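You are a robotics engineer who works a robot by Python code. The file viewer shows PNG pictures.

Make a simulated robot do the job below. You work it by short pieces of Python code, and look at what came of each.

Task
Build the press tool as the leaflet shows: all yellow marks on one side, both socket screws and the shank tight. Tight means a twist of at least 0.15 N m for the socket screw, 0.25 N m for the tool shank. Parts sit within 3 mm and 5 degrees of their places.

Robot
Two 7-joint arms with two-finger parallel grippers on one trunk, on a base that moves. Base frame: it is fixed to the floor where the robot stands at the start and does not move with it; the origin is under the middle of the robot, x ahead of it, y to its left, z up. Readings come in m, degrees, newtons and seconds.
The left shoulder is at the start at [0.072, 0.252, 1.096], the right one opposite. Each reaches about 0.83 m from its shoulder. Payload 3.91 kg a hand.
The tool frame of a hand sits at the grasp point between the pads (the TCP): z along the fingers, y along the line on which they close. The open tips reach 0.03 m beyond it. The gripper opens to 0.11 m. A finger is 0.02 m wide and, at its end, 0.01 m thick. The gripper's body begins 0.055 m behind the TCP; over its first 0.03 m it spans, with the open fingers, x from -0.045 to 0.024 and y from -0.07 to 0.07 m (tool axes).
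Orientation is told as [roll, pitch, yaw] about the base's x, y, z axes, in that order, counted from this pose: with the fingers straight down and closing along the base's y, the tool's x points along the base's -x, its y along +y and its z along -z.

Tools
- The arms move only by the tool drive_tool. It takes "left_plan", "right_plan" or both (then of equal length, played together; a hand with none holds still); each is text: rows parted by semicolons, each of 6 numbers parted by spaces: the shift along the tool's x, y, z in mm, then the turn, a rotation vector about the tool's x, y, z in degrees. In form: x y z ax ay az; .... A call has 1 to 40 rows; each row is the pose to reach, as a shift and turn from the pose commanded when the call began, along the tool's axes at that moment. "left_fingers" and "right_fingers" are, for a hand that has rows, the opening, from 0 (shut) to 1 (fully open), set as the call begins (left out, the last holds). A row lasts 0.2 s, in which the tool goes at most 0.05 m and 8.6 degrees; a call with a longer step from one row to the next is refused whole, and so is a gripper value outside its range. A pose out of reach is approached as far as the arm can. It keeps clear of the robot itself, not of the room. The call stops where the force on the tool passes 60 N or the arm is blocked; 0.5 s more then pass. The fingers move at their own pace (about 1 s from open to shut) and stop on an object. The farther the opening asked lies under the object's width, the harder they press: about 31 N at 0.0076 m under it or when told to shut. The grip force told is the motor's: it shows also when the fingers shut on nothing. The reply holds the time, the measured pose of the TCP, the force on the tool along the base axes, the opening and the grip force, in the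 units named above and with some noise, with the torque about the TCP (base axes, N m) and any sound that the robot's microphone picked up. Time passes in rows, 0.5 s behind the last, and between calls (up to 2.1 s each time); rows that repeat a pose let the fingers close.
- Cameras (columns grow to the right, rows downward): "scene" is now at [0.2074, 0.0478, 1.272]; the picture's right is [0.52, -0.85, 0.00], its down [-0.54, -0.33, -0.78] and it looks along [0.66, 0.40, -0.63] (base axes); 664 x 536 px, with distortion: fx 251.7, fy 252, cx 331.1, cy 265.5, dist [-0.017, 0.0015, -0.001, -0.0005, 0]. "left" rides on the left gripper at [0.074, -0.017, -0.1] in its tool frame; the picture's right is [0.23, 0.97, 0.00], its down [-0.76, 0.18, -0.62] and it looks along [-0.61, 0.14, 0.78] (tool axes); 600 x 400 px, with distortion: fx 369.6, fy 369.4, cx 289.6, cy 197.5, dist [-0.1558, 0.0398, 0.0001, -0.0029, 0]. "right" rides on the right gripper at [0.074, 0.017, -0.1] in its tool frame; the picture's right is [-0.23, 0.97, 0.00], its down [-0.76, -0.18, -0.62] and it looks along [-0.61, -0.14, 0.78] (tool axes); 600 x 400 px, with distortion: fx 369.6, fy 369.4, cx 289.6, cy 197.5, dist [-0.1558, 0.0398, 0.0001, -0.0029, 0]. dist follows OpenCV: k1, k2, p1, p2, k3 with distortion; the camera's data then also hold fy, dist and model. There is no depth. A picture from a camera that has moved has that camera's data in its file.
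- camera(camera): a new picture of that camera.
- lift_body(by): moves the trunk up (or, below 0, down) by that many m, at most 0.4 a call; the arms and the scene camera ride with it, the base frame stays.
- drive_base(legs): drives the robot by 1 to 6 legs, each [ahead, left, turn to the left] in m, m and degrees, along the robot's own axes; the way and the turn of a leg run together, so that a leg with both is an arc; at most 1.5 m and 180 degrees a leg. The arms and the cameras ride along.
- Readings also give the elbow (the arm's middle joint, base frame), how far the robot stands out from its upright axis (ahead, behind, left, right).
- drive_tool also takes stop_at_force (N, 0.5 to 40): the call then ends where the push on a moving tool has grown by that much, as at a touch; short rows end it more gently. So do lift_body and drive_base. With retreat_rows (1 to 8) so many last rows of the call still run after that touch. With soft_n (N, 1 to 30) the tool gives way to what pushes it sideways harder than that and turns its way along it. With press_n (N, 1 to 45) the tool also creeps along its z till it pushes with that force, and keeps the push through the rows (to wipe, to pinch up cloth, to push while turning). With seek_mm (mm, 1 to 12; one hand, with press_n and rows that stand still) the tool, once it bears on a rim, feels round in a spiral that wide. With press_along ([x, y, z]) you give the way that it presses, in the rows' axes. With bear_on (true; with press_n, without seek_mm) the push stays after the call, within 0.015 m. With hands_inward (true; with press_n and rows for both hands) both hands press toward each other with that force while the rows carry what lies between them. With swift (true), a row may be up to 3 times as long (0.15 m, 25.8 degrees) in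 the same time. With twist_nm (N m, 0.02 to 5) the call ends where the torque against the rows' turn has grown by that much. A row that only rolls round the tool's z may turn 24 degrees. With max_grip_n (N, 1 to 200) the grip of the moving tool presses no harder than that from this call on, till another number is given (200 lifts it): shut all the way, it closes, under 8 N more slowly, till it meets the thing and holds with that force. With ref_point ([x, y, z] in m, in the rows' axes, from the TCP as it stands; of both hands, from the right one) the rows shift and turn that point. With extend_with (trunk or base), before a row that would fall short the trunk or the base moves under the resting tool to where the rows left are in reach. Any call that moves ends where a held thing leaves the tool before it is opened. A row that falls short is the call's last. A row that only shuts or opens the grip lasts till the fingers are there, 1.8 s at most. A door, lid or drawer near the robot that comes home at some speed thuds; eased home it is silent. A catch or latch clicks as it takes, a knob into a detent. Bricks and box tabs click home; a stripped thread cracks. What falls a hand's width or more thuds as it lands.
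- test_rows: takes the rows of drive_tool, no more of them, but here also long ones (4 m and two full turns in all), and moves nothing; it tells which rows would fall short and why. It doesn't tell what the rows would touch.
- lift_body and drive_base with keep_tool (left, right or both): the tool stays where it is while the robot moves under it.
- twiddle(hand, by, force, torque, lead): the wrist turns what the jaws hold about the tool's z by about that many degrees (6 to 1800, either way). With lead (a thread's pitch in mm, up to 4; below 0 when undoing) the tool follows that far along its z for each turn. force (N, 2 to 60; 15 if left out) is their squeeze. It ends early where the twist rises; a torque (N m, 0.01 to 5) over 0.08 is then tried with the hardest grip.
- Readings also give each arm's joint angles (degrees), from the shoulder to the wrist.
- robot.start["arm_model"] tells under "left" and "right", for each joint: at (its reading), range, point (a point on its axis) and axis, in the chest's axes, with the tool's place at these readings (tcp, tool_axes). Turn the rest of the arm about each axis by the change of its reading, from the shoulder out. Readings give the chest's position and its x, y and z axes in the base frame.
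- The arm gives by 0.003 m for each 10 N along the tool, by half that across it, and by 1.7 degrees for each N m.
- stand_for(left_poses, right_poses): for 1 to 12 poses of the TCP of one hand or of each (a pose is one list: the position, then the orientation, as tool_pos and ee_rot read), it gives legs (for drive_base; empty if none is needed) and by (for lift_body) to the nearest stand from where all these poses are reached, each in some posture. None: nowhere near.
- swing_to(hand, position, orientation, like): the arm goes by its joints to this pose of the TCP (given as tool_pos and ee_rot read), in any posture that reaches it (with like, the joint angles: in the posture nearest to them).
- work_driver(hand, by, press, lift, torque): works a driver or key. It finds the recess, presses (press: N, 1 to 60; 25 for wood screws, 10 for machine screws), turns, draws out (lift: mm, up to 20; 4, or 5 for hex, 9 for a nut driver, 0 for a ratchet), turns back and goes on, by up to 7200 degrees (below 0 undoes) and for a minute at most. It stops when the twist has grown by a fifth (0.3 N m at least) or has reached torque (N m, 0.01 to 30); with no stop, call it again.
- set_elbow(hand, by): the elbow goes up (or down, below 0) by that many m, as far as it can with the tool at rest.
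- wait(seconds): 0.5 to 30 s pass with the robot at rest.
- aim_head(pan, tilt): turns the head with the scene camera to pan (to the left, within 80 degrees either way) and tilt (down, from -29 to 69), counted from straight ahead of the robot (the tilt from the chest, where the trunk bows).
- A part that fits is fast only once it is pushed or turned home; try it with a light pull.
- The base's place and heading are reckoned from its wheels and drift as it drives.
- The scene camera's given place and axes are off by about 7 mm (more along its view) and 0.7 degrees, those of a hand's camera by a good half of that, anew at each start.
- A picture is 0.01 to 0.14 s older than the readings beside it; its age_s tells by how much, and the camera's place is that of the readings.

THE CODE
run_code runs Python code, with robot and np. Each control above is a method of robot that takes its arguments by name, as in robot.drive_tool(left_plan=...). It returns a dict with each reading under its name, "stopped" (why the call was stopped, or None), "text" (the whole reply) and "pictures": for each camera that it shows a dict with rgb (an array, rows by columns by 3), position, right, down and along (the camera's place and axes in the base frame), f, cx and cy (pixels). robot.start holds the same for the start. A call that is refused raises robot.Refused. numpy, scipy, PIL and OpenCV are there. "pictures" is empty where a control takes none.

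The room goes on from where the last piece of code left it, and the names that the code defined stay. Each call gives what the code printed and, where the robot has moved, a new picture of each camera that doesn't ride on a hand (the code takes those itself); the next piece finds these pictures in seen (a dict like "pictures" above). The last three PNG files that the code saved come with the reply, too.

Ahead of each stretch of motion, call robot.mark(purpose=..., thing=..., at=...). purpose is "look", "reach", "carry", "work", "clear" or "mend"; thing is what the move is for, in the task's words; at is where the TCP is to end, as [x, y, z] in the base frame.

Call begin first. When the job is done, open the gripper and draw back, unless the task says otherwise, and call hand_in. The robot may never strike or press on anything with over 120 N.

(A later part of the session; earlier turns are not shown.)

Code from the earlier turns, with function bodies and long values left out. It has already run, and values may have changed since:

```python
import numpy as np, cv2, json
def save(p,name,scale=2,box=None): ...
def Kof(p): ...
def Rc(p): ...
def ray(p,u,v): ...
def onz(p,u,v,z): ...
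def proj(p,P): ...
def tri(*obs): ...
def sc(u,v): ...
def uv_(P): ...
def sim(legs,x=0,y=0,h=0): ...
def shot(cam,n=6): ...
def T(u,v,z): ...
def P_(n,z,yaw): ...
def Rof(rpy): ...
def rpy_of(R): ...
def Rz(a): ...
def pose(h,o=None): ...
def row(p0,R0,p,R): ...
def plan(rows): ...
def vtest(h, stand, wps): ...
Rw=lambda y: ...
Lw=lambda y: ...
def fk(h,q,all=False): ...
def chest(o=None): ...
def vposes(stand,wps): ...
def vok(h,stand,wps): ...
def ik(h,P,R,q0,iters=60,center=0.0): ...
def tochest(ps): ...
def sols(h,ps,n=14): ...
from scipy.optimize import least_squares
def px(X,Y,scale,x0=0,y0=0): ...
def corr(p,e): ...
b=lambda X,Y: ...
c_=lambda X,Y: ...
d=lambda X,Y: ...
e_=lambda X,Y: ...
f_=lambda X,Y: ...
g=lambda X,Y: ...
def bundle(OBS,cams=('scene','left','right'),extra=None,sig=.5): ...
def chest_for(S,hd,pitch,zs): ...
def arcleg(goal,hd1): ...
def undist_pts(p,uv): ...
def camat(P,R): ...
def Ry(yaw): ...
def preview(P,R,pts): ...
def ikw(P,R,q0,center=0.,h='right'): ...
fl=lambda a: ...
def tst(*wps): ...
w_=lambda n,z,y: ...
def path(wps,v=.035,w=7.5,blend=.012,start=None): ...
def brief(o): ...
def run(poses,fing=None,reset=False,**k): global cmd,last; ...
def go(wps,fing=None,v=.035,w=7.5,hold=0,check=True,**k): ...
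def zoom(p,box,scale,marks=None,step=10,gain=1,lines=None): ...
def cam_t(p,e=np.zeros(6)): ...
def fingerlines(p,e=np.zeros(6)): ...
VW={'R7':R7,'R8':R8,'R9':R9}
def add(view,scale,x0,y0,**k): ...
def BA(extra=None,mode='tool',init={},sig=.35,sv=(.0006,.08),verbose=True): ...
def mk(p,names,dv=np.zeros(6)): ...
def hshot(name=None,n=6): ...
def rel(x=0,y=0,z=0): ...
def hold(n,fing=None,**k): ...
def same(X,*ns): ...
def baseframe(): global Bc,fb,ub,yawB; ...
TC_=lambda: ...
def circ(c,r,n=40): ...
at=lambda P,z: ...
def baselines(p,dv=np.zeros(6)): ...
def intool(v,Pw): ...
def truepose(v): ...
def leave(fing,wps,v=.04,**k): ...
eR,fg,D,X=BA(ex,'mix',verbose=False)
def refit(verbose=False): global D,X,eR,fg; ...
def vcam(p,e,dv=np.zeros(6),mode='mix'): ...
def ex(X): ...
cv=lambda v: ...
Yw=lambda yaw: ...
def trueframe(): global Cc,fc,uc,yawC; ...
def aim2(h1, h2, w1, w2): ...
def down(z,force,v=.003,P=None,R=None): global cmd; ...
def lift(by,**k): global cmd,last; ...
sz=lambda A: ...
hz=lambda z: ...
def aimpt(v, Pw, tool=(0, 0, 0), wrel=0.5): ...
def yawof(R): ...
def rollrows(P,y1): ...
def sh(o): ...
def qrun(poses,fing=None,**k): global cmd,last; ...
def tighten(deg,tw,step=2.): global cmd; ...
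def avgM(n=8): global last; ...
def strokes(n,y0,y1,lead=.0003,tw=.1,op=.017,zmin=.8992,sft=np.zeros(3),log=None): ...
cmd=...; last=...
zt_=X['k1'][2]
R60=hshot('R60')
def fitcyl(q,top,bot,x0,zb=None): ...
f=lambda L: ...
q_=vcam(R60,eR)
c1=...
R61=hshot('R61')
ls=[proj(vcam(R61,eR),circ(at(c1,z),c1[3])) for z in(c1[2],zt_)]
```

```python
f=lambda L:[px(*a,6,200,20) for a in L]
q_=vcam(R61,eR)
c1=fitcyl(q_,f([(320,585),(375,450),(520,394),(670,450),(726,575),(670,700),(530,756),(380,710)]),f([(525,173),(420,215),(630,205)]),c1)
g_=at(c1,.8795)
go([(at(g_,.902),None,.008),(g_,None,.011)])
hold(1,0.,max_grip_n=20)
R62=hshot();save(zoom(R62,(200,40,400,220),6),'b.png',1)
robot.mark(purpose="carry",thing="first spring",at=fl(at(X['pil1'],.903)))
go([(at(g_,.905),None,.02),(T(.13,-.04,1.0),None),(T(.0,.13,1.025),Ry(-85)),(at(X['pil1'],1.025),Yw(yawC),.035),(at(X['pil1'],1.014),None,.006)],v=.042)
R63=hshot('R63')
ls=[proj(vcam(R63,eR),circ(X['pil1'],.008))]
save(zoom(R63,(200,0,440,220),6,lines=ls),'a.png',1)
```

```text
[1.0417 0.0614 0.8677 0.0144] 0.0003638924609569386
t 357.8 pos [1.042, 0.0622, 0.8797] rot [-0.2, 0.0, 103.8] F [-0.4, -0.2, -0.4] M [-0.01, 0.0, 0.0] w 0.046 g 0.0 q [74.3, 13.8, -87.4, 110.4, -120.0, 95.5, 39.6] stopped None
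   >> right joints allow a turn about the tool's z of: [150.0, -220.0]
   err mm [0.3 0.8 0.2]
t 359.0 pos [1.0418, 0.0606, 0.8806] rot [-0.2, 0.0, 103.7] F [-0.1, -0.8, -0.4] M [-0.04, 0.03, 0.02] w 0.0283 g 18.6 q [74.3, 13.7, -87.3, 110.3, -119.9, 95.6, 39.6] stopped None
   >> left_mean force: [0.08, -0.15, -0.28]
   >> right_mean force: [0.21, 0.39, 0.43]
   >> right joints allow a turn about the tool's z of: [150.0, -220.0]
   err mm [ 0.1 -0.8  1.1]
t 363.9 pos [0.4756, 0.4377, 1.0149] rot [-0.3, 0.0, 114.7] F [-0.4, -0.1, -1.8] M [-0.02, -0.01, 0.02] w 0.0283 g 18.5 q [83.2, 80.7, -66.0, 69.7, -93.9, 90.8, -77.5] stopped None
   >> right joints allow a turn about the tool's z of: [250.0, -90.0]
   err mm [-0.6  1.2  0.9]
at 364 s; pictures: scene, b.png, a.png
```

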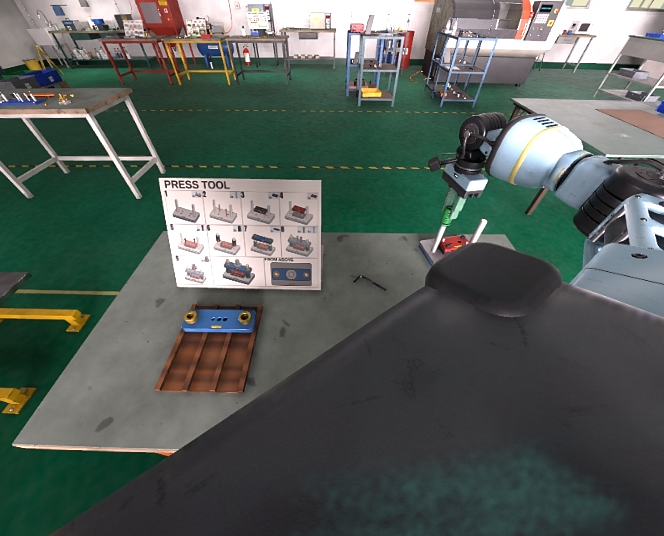

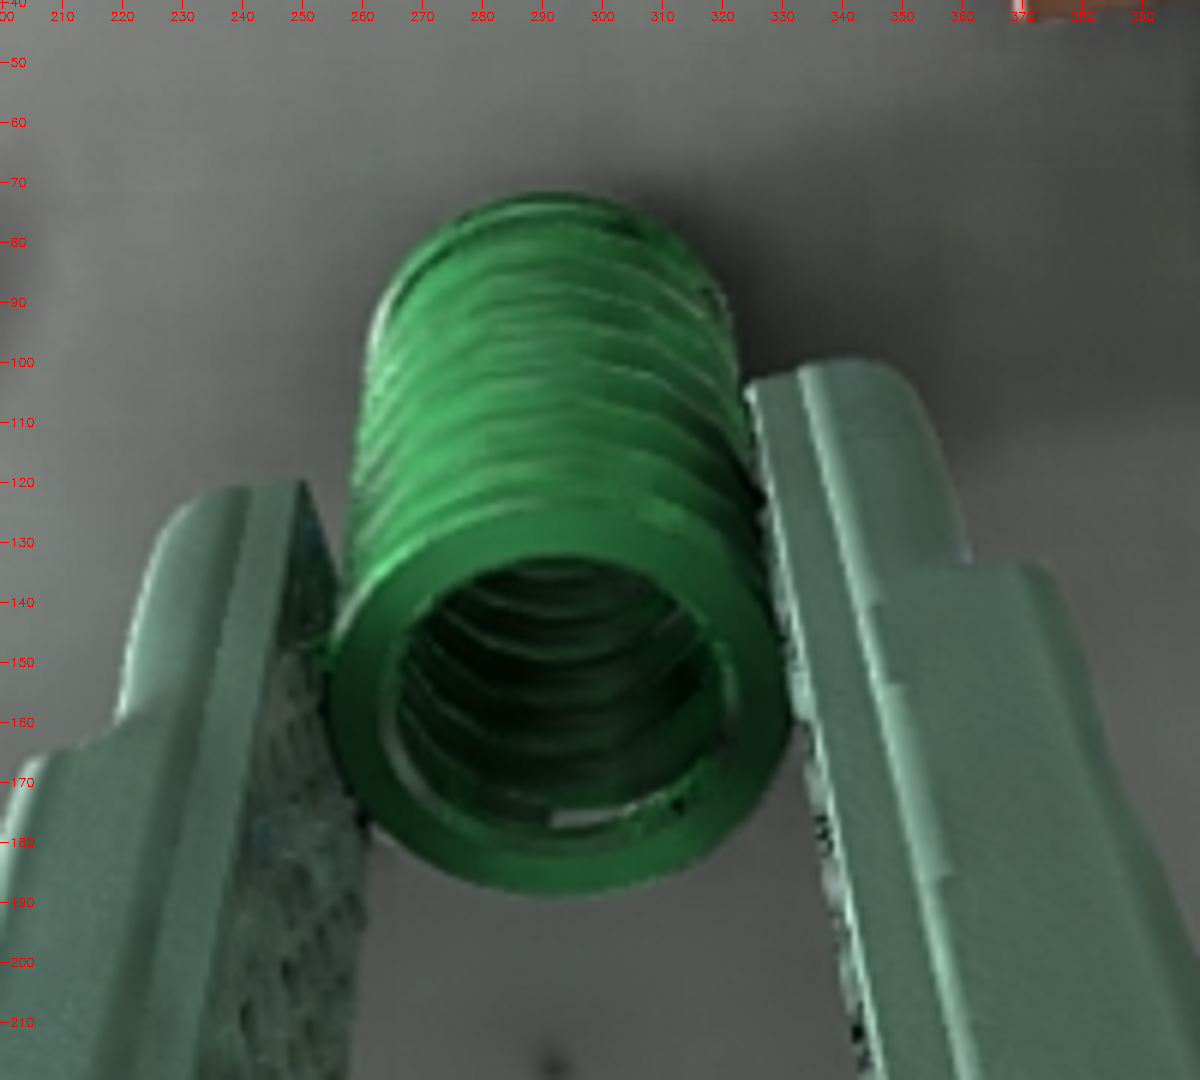

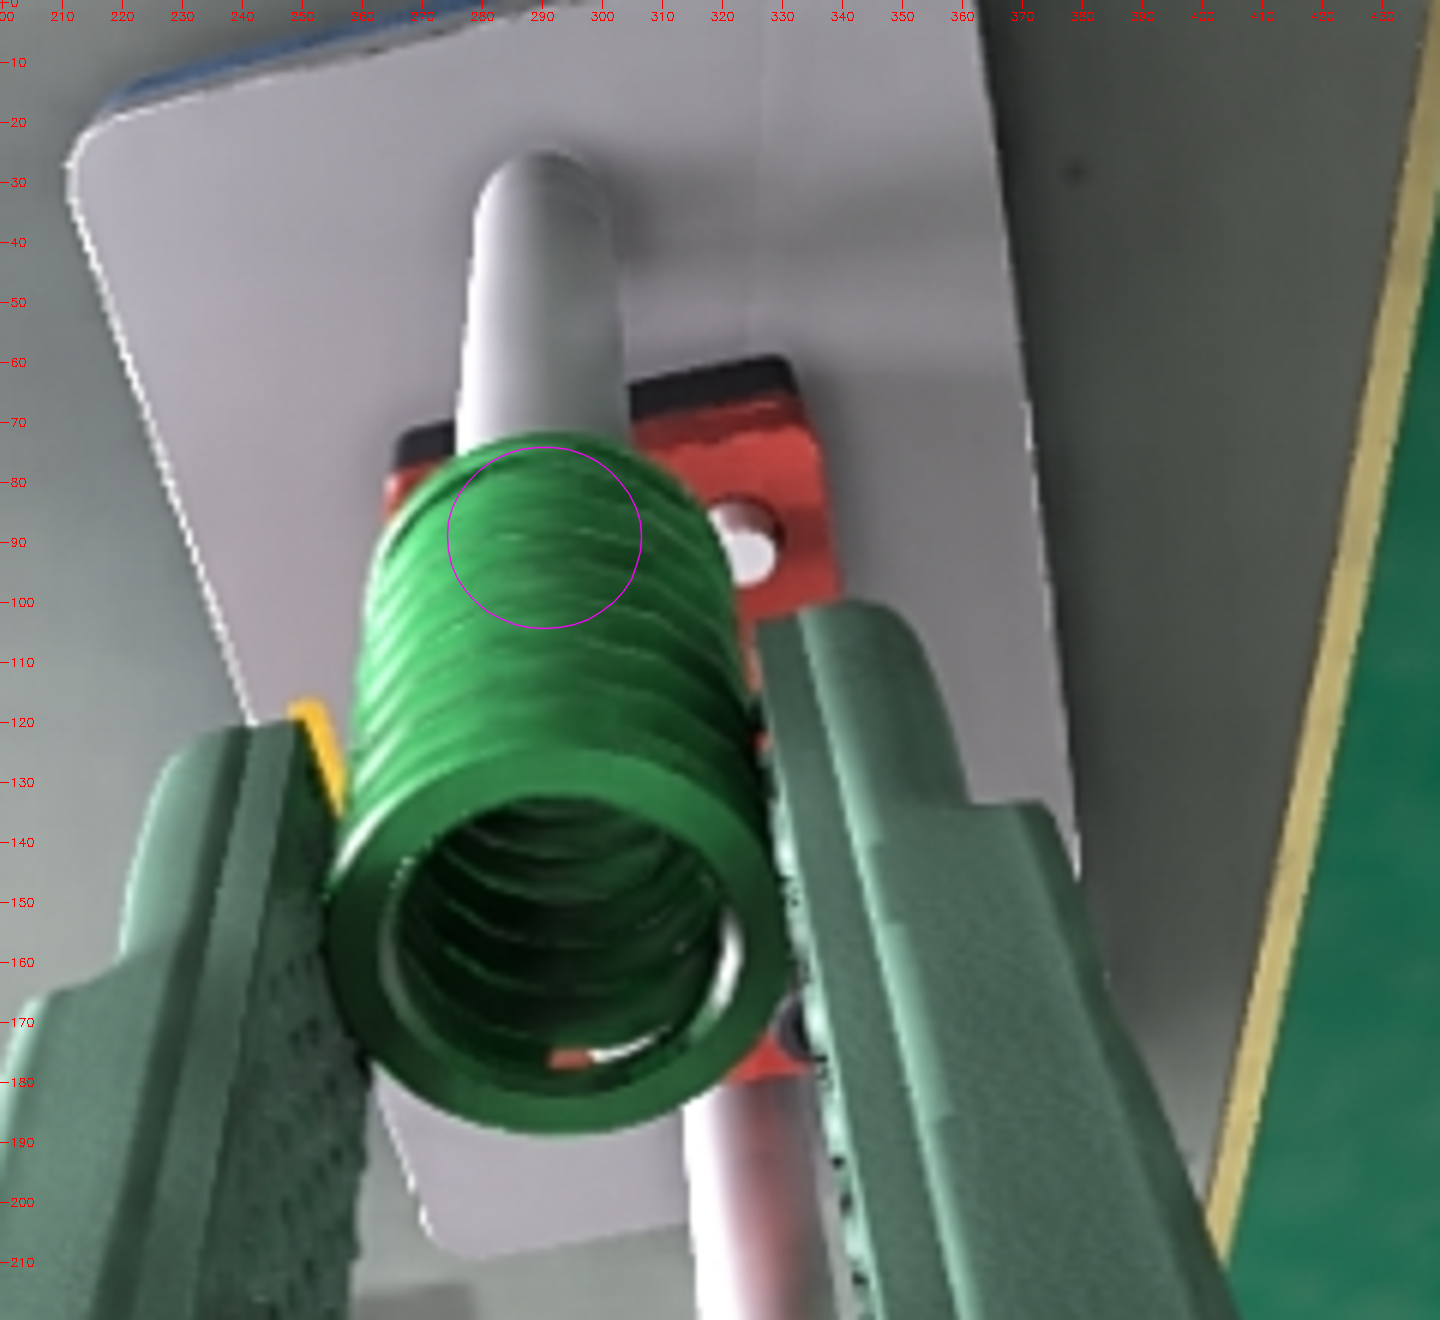

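```python
print(onz(TC_(),*px(560,945,6,200,0),.0128))
down(.897,5,.005)
R64=hshot();save(zoom(R64,(200,0,440,260),4),'a.png',1)
```

```text
[0.0004 0.0001 0.0128]
t 369.5 pos [0.4762, 0.4357, 0.9017] rot [-0.3, 0.0, 114.7] F [0.6, -0.3, 0.9] M [-0.02, 0.01, 0.0] w 0.0283 g 18.0 q [71.4, 76.4, -69.7, 64.2, -91.1, 75.1, -79.2] stopped stopped in row 25 (right hand): the force on the tool changed by as much as was asked; the commanded pose now lies on the row's line, as far along as the tool got
   >> right joints allow a turn about the tool's z of: [250.0, -90.0]
   >> stopped in row 25 (right hand): the force on the tool changed by as much as was asked; the commanded pose now lies on the row's line, as far along as the tool got
at 370 s; pictures: scene, a.png
```

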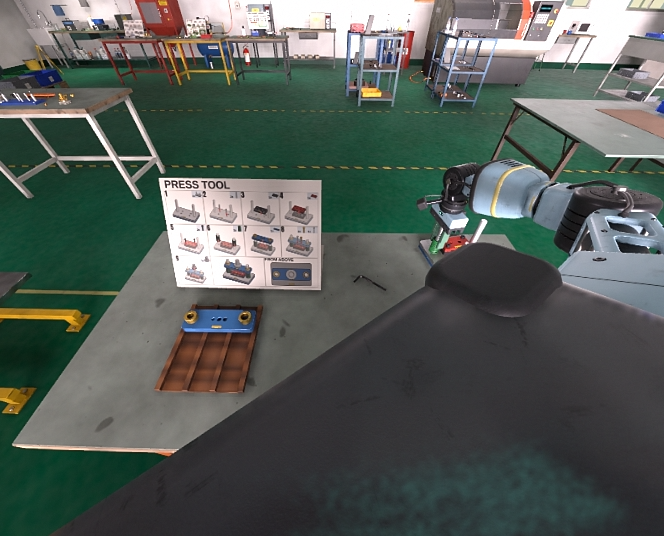

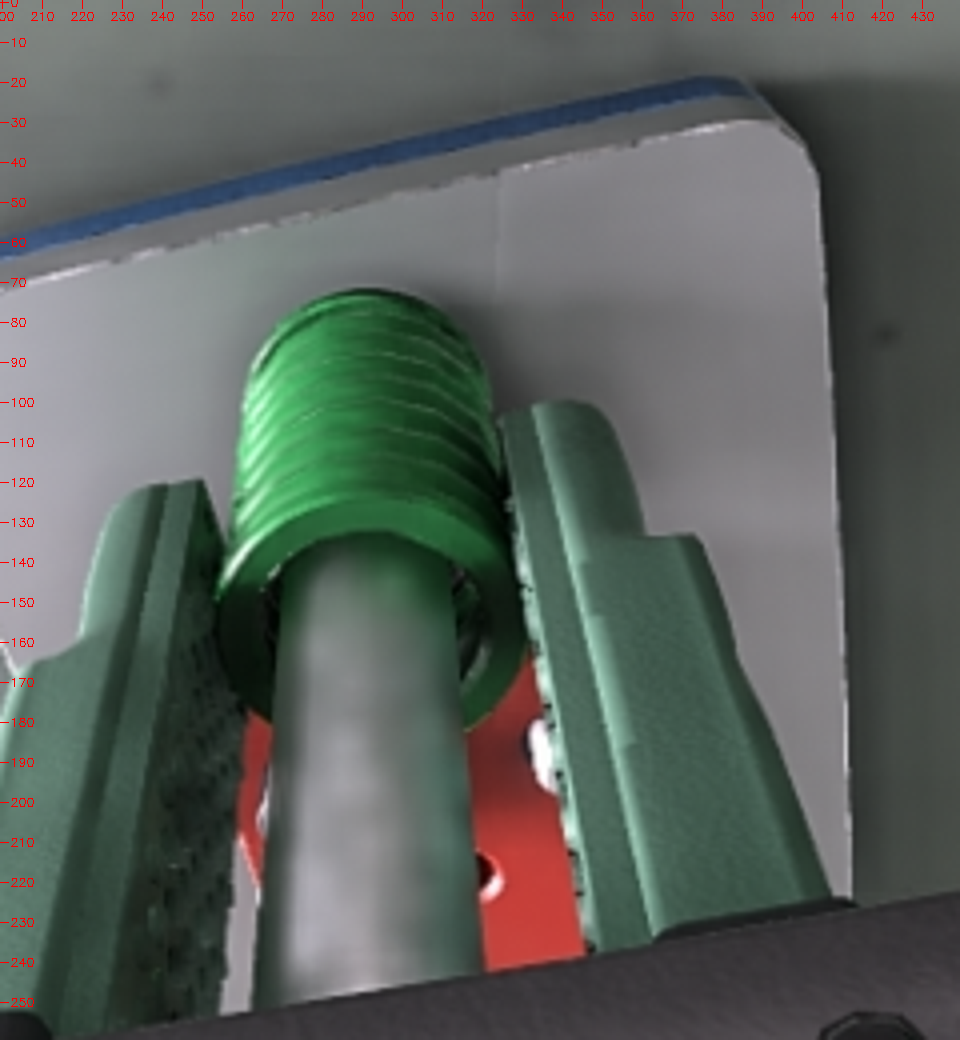

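```python
SP2=T(.219,.521,.868)
robot.mark(purpose="clear",thing="first spring",at=fl(at(cmd[0],.985)))
leave(.046,[(at(cmd[0],.985),None,.03)])
robot.mark(purpose="reach",thing="second spring",at=fl(at(SP2,.88)))
go([(T(-.1,.35,.99),Ry(-84)),(T(.17,.5,.95),Ry(-100)),(at(SP2,.925),None,.03),(at(SP2,.915),None,.008)],v=.045)
R65=hshot('R65');save(R65,'r.png');save(zoom(R65,(200,20,400,200),6),'a.png',1)
```

```text
t 371.2 pos [0.4756, 0.4356, 0.9882] rot [-0.2, 0.0, 114.7] F [0.7, 0.3, -0.3] M [0.01, -0.02, 0.0] w 0.046 g 0.0 q [78.5, 80.3, -65.0, 69.5, -93.5, 86.9, -77.4] stopped None
   >> right joints allow a turn about the tool's z of: [250.0, -90.0]
   err mm [-0.6 -0.9  3.2]
t 374.4 pos [0.82, 0.7343, 0.9144] rot [-0.4, 0.1, 93.9] F [-0.9, 0.3, 0.0] M [-0.02, 0.0, 0.0] w 0.046 g 0.1 q [63.1, 139.1, -116.2, 118.8, -77.6, 28.6, -81.1] stopped None
   >> right joints allow a turn about the tool's z of: [360.0, -90.0]
   err mm [ 0.6  0.9 -0.6]
at 374 s; pictures: scene, r.png, a.png
```

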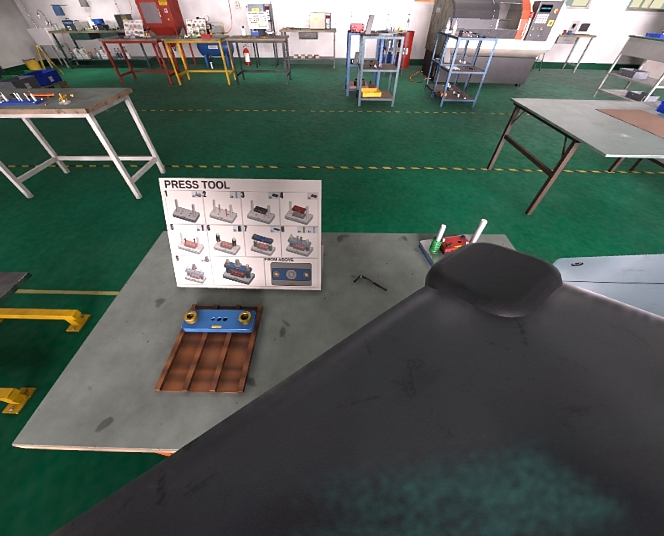

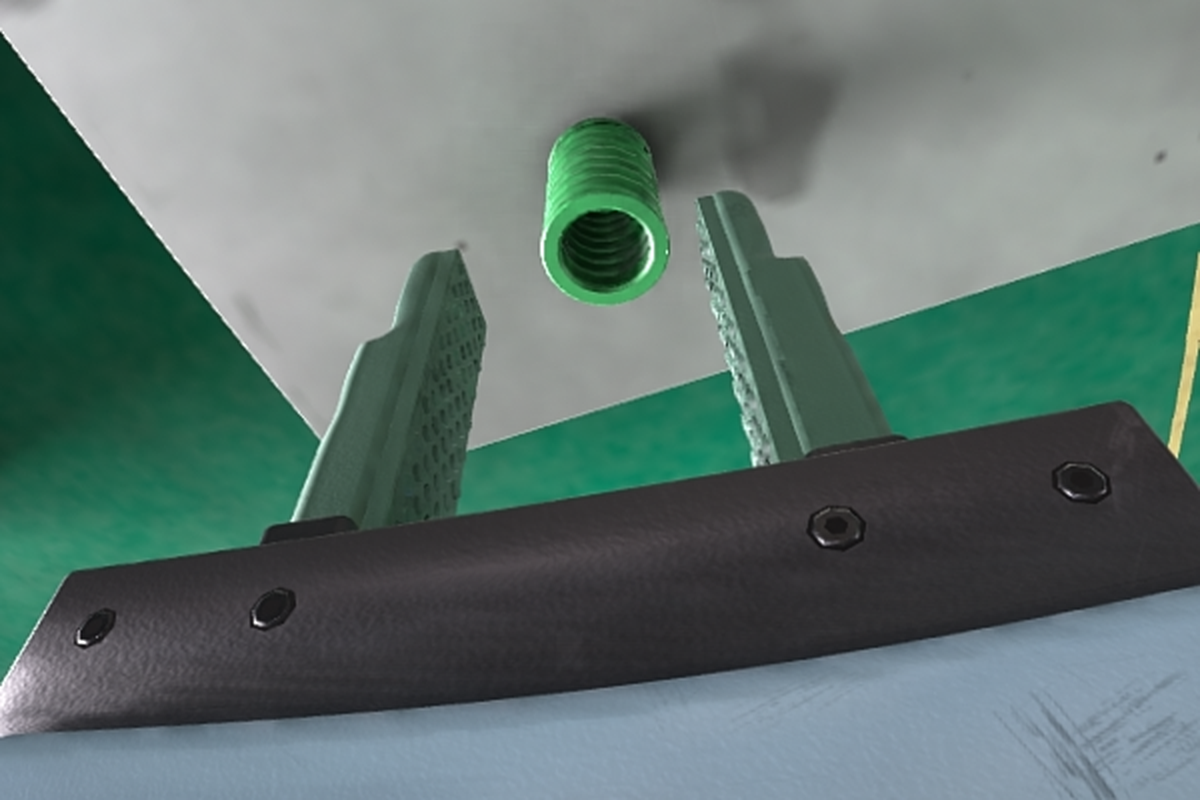

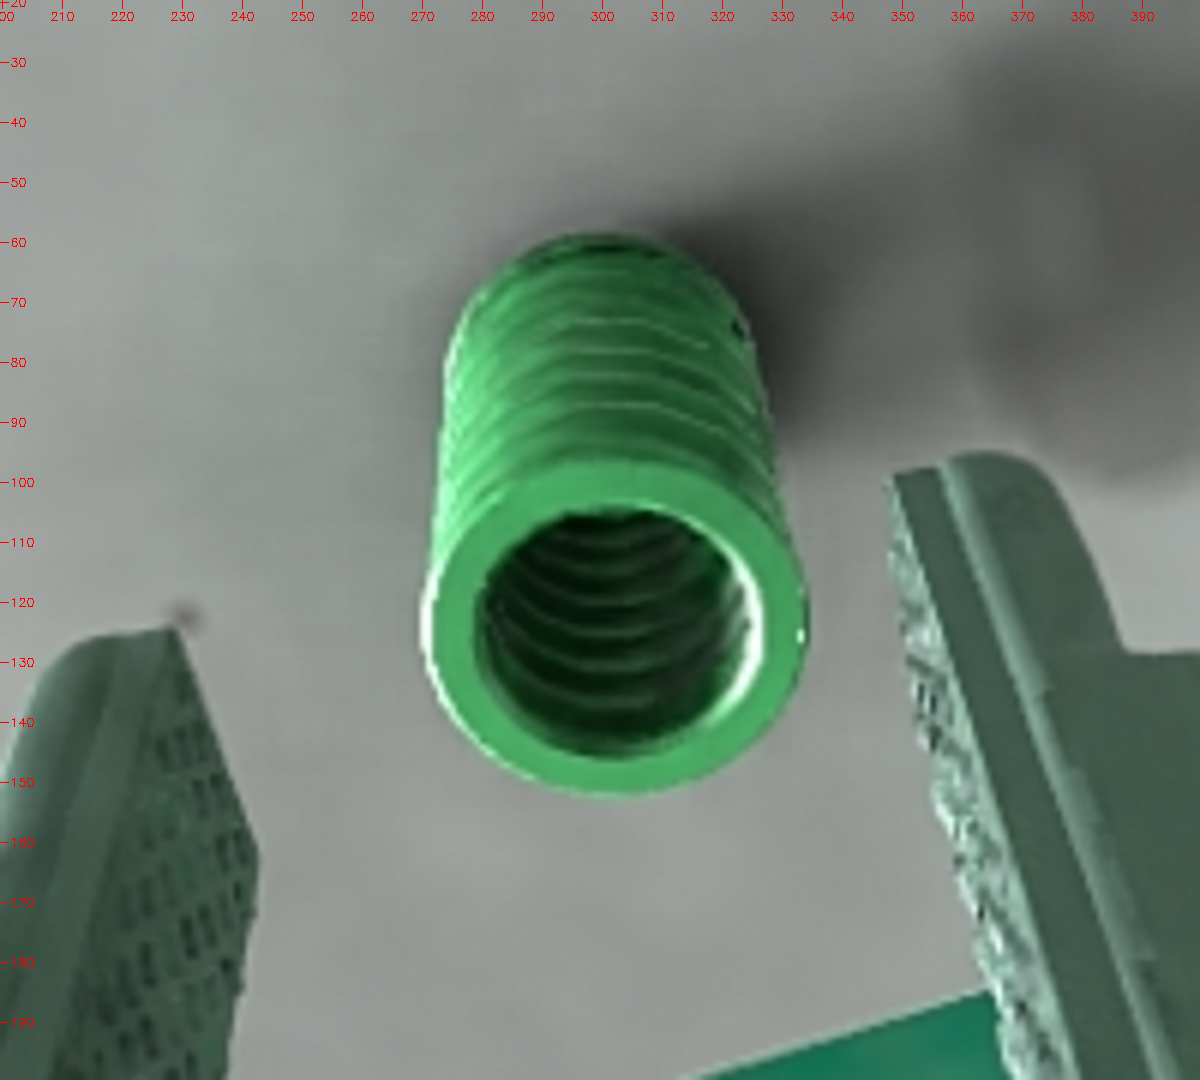

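```python
q_=vcam(R65,eR)
c2=fitcyl(q_,f([(421,630),(470,515),(615,460),(755,510),(809,630),(750,755),(615,798),(480,750)]),f([(600,230),(500,270),(700,268)]),np.r_[SP2,.0144])
cmd=(cmd[0],Rof([-.25,0,yawof(cmd[1])]))
g_=at(c2,.884)
tst((g_,Ry(-100)),(at(g_,.92),Ry(-100)),(at(X['pil2'],1.025),Yw(yawC)),(at(X['pil2'],.902),Yw(yawC)))
go([(at(g_,.904),Ry(-100),.008),(g_,None,.010)])
hold(1,0.)
R66=hshot();save(zoom(R66,(200,40,400,220),6),'b.png',1)
robot.mark(purpose="carry",thing="second spring",at=fl(at(X['pil2'],.906)))
go([(at(g_,.91),None,.02),(T(.1,.5,1.0),None),(at(X['pil2']+.05*fc,1.028),Yw(yawC)),(at(X['pil2'],1.028),None,.03),(at(X['pil2'],1.017),None,.006)],v=.042)
R67=hshot('R67')
ls=[proj(vcam(R67,eR),circ(at(X['pil2'],z),.0095)) for z in(.8401,.94)]+[proj(TC_(),circ([0,0,z],.0144)) for z in(.0163,.0663)]
save(zoom(R67,(200,0,440,220),6,lines=ls),'a.png',1)
```

```text
[0.8158 0.7394 0.8676 0.0144] 0.00031313733631318195
every row is in reach
t 375.9 pos [0.8151, 0.7396, 0.8863] rot [0.2, 0.2, 94.0] F [0.5, -0.8, -0.1] M [0.02, -0.02, -0.01] w 0.046 g 0.0 q [65.3, 134.4, -120.8, 114.9, -78.9, 24.9, -80.4] stopped None
   >> right joints allow a turn about the tool's z of: [360.0, -90.0]
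   err mm [-0.7  0.2  2.3]
t 376.9 pos [0.815, 0.7395, 0.8861] rot [0.2, 0.2, 94.0] F [0.1, -0.2, -0.3] M [0.02, 0.01, 0.0] w 0.0281 g 17.8 q [65.3, 134.3, -120.8, 114.9, -79.0, 24.9, -80.3] stopped None
   >> left_mean force: [0.34, -0.09, -0.11]
   >> right_mean force: [-0.21, 0.11, 0.03]
   >> right joints allow a turn about the tool's z of: [360.0, -90.0]
   err mm [-0.8  0.1  2.1]
t 380.5 pos [0.4194, 0.5571, 1.0191] rot [-0.1, -0.2, 114.8] F [-1.1, 0.4, -0.4] M [0.03, 0.03, -0.01] w 0.0285 g 17.8 q [72.5, 74.0, -35.7, 38.8, -113.0, 96.6, -106.5] stopped None
   >> right joints allow a turn about the tool's z of: [280.0, -60.0]
   err mm [-0.2 -2.4  2.1]
at 381 s; pictures: scene, b.png, a.png
```

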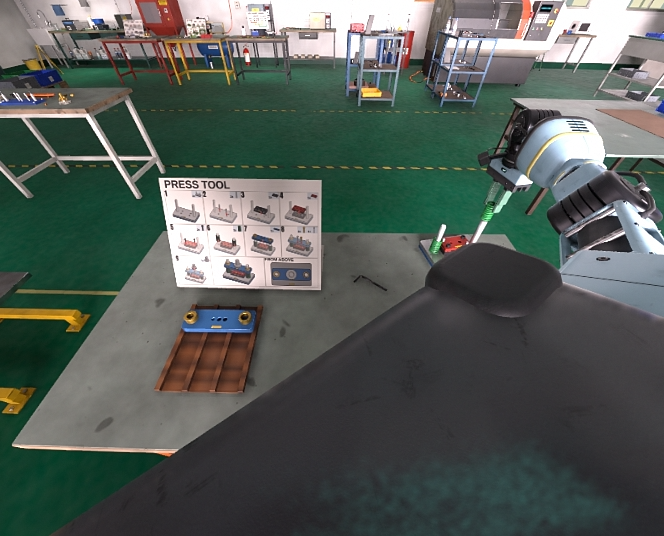

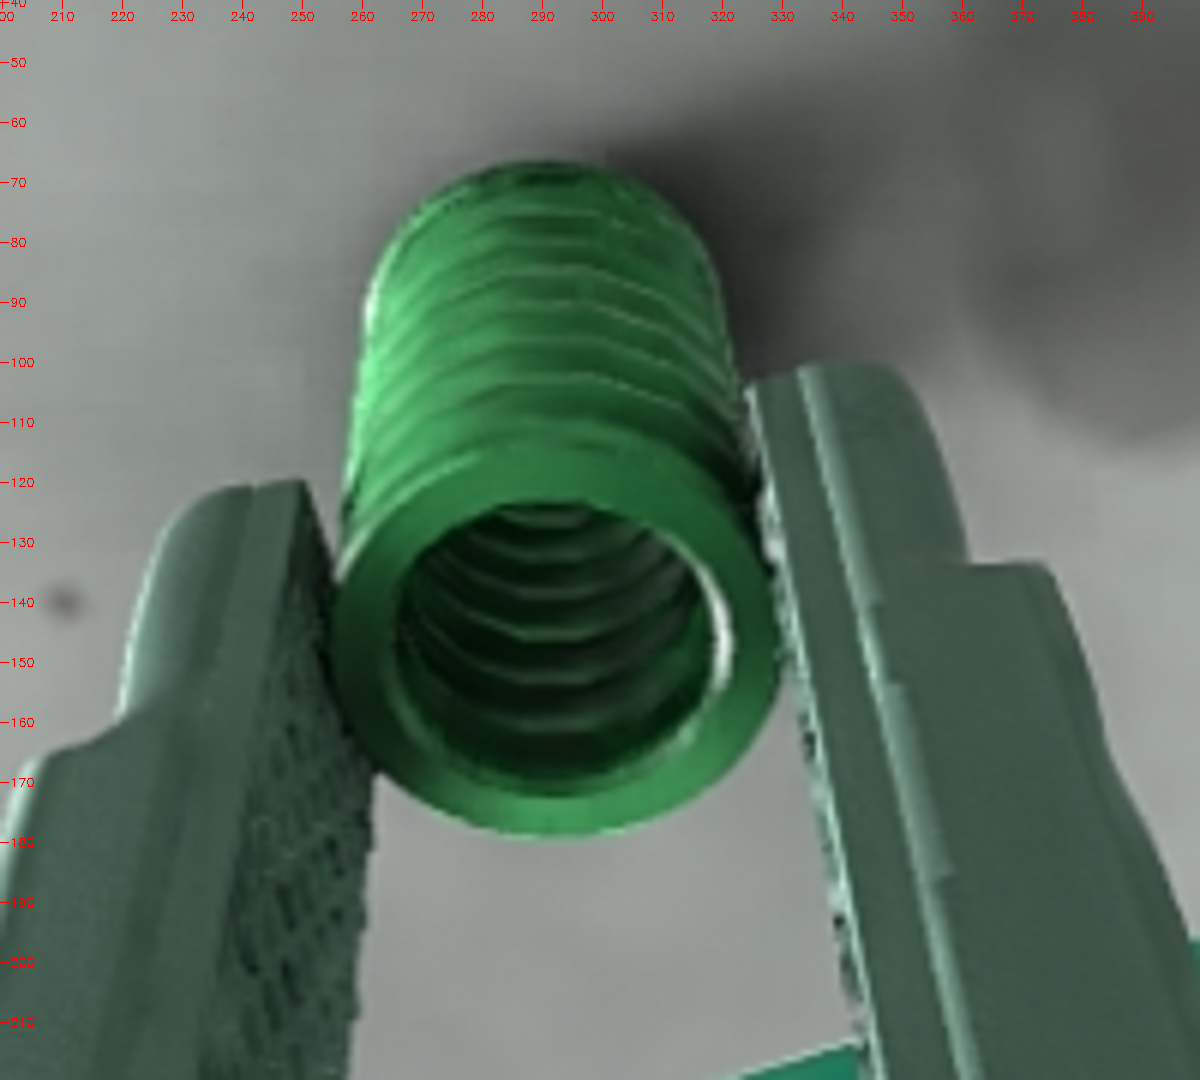

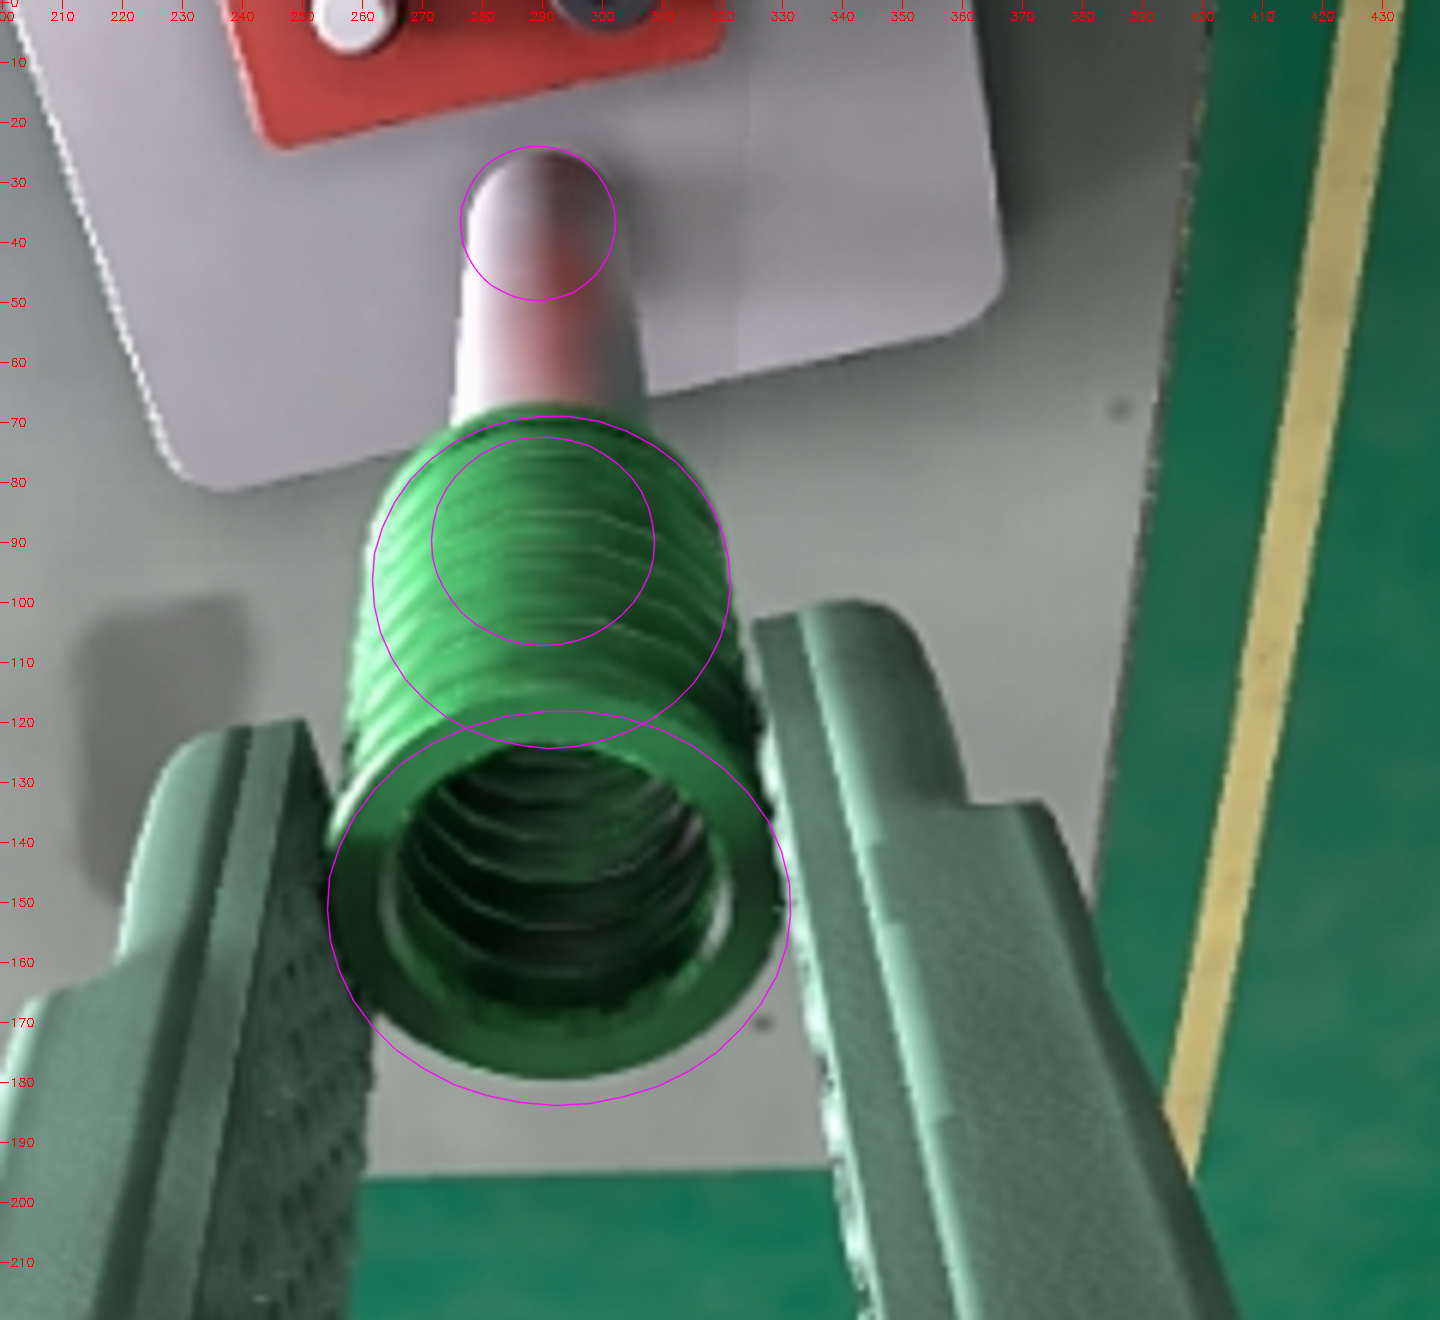

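```python
g_=X['pil2']+.0007*uc+[0,.0007,0]
go([(at(g_,1.012),None,.003),(at(g_,.901),None,.005)],stop_at_force=6)
if last['stopped']: cmd=(at(g_,last['right_tool_pos'][2]),Yw(yawC))
R68=hshot();save(zoom(R68,(200,0,440,260),4),'a.png',1)
```

```text
t 386.1 pos [0.4195, 0.5614, 0.9058] rot [0.0, -0.2, 114.8] F [-0.7, 0.2, -0.6] M [-0.01, 0.06, -0.03] w 0.0285 g 17.5 q [65.5, 66.4, -37.0, 25.5, -110.2, 82.8, -112.6] stopped stopped in row 25 (right hand): the force on the tool changed by as much as was asked; the commanded pose now lies on the row's line, as far along as the tool got
   >> right joints allow a turn about the tool's z of: [280.0, -60.0]
   >> stopped in row 25 (right hand): the force on the tool changed by as much as was asked; the commanded pose now lies on the row's line, as far along as the tool got
at 386 s; pictures: scene, a.png
```

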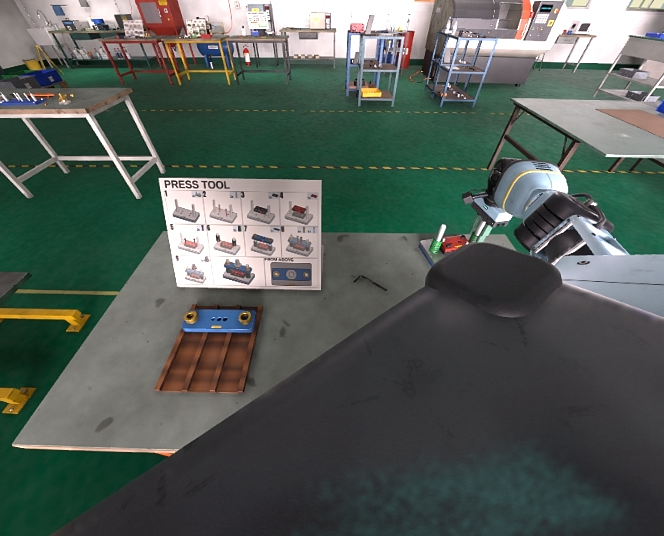

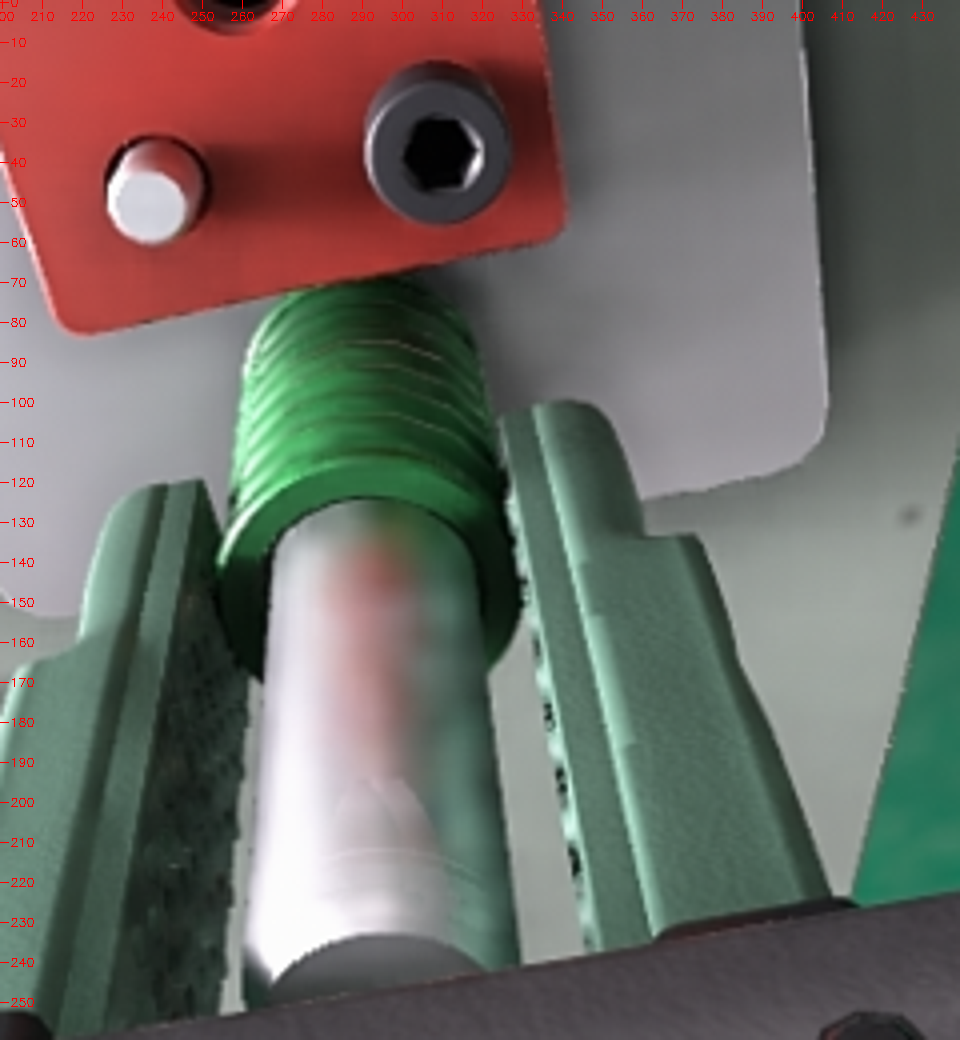

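```python
robot.mark(purpose="clear",thing="second spring",at=fl(at(cmd[0],.99)))
leave(.05,[(at(cmd[0],.99),None,.03)])
Bl=(X['b_L']+X['b_R'])/2;dB=X['b_R']-X['b_L'];ybl=np.degrees(np.arctan2(dB[1],dB[0]));print(Bl,X['b_c'],ybl)
robot.mark(purpose="reach",thing="blue top plate",at=fl(at(Bl,.863)))
go([(at(Cc+.07*fc,1.0),None),(T(.03,.1,1.0),Ry(-84)),(T(.085,-.07,.985),Ry(-88)),(at(Bl,.925),Yw(ybl)),(at(Bl,.905),None,.01)],fing=.076,v=.045)
R69=hshot('R69');save(zoom(R69,(170,0,440,250),5,marks=mk(R69,['b_1','b_c','b_2','b_L','b_R'])),'a.png',1)
```

```text
t 387.8 pos [0.4191, 0.5613, 0.9925] rot [0.0, -0.3, 114.8] F [0.7, -0.1, -0.2] M [-0.02, 0.0, -0.01] w 0.0503 g 0.1 q [69.0, 73.7, -36.7, 37.6, -110.1, 92.8, -106.9] stopped None
   >> right joints allow a turn about the tool's z of: [280.0, -60.0]
   err mm [-0.2  0.5  2.5]
[ 0.8718 -0.101   0.8584] [ 0.8716 -0.1014  0.8448] 103.04794926747361
t 392.6 pos [0.8722, -0.1006, 0.9056] rot [0.2, 0.0, 103.3] F [-0.8, -0.3, 0.0] M [0.02, 0.01, 0.0] w 0.0762 g 0.0 q [83.8, 3.9, -74.8, 60.3, -115.8, 90.4, -0.9] stopped None
   >> right joints allow a turn about the tool's z of: [190.0, -170.0]
   err mm [0.4 0.4 0.6]
at 393 s; pictures: scene, a.png
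```

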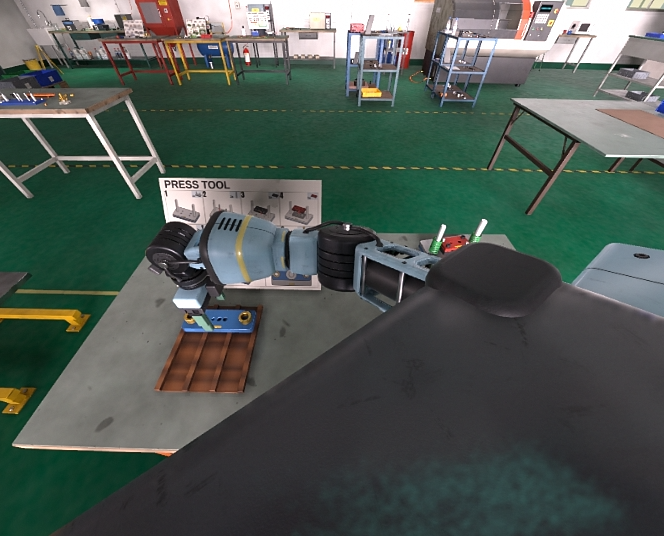

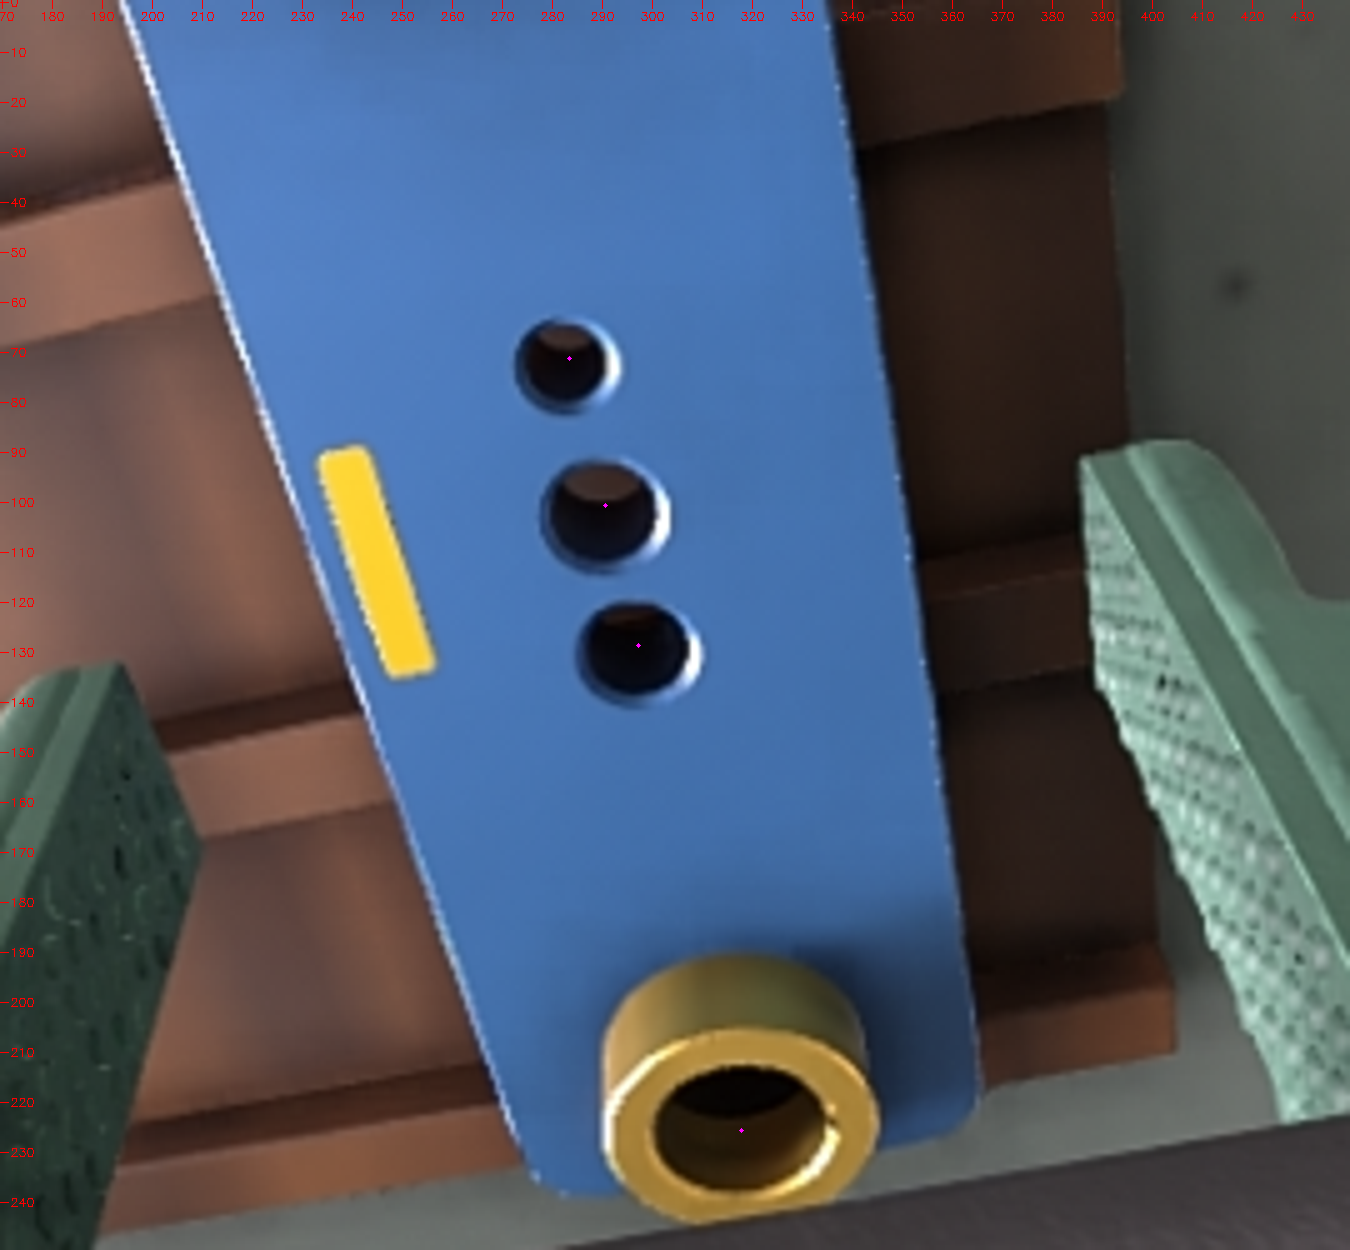

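```python
add('R69',5,170,0,b_1=(568,366),b_c=(605,517),b_2=(640,655),b_R=(744,1129))
for k_ in('R59','R60','R61','R63','R65','R67'): VW.pop(k_,None)
refit()
for n in('b_L','b_1','b_c','b_2','b_R'): print(n,X[n],intool('R69',X[n]))
print([intool('R69',onz(cv('R69'),*px(*a,5,170,0),X['b_c'][2])) for a in((128,10),(505,1100),(826,10),(979,1090))])
g_=aimpt('R69',X['b_c'],(0,0,.0162));print(g_)
go([(at(g_,.89),None,.012),(g_,None,.011)])
hold(1,0.,max_grip_n=200)
R70=hshot()
robot.mark(purpose="carry",thing="blue top plate",at=fl(at(Cc,.923)))
go([(at(g_,.885),None,.008)])
R71=hshot()
save(zoom(R70,(160,0,430,260),5),'b.png',1);save(zoom(R71,(160,0,430,260),5),'a.png',1)
```

```text
cost 96.1 dof 207 e [-0.0017  0.0023  0.0008 -0.0096  0.0049 -0.0015] sd [0.0002 0.0018 0.0023 0.0014 0.0012 0.0009] fing [0.0095 0.0009 0.0322] [0.0001 0.0001 0.0029]
b_L [ 0.8871 -0.1673  0.8583] [ 0.0684 -0.      0.0468]
b_1 [ 0.8751 -0.1154  0.8452] [ 0.0152 -0.0003  0.06  ]
b_c [ 0.8717 -0.1009  0.8451] [ 0.0003 -0.0004  0.06  ]
b_2 [ 0.8682 -0.0861  0.8451] [-0.0149 -0.0004  0.06  ]
b_R [ 0.8561 -0.0346  0.8583] [-0.0678 -0.0004  0.0469]
[array([ 0.0534, -0.0278,  0.0599]), array([-0.069 , -0.0284,  0.0599]), array([0.0402, 0.0273, 0.0601]), array([-0.0806,  0.0266,  0.0601])]
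[ 0.8719 -0.101   0.8613]
t 393.9 pos [0.872, -0.1001, 0.8612] rot [0.2, 0.0, 103.3] F [-0.4, 0.1, 0.0] M [-0.02, -0.01, -0.01] w 0.0762 g 0.1 q [80.9, 2.2, -76.7, 55.3, -117.4, 85.5, -3.1] stopped None
   >> right joints allow a turn about the tool's z of: [190.0, -170.0]
   err mm [ 0.1  0.9 -0.1]
t 395.0 pos [0.8722, -0.1001, 0.8613] rot [0.2, 0.0, 103.3] F [0.1, 0.0, 0.5] M [0.02, -0.05, 0.02] w 0.0558 g 31.6 q [80.9, 2.2, -76.7, 55.3, -117.4, 85.5, -3.1] stopped None
   >> left_mean force: [-0.03, 0.1, -0.09]
   >> right_mean force: [-0.1, 0.01, -0.03]
   >> right joints allow a turn about the tool's z of: [190.0, -170.0]
   err mm [0.3 0.9 0. ]
t 396.4 pos [0.8708, -0.1001, 0.8848] rot [0.2, -0.1, 103.2] F [-0.3, 0.2, -11.9] M [0.03, 0.0, -0.01] w 0.0558 g 30.7 q [82.6, 3.2, -76.0, 58.0, -116.3, 88.0, -1.9] stopped None
   >> right joints allow a turn about the tool's z of: [190.0, -170.0]
   err mm [-1.1  0.9 -0.2]
at 396 s; pictures: scene, b.png, a.png
```

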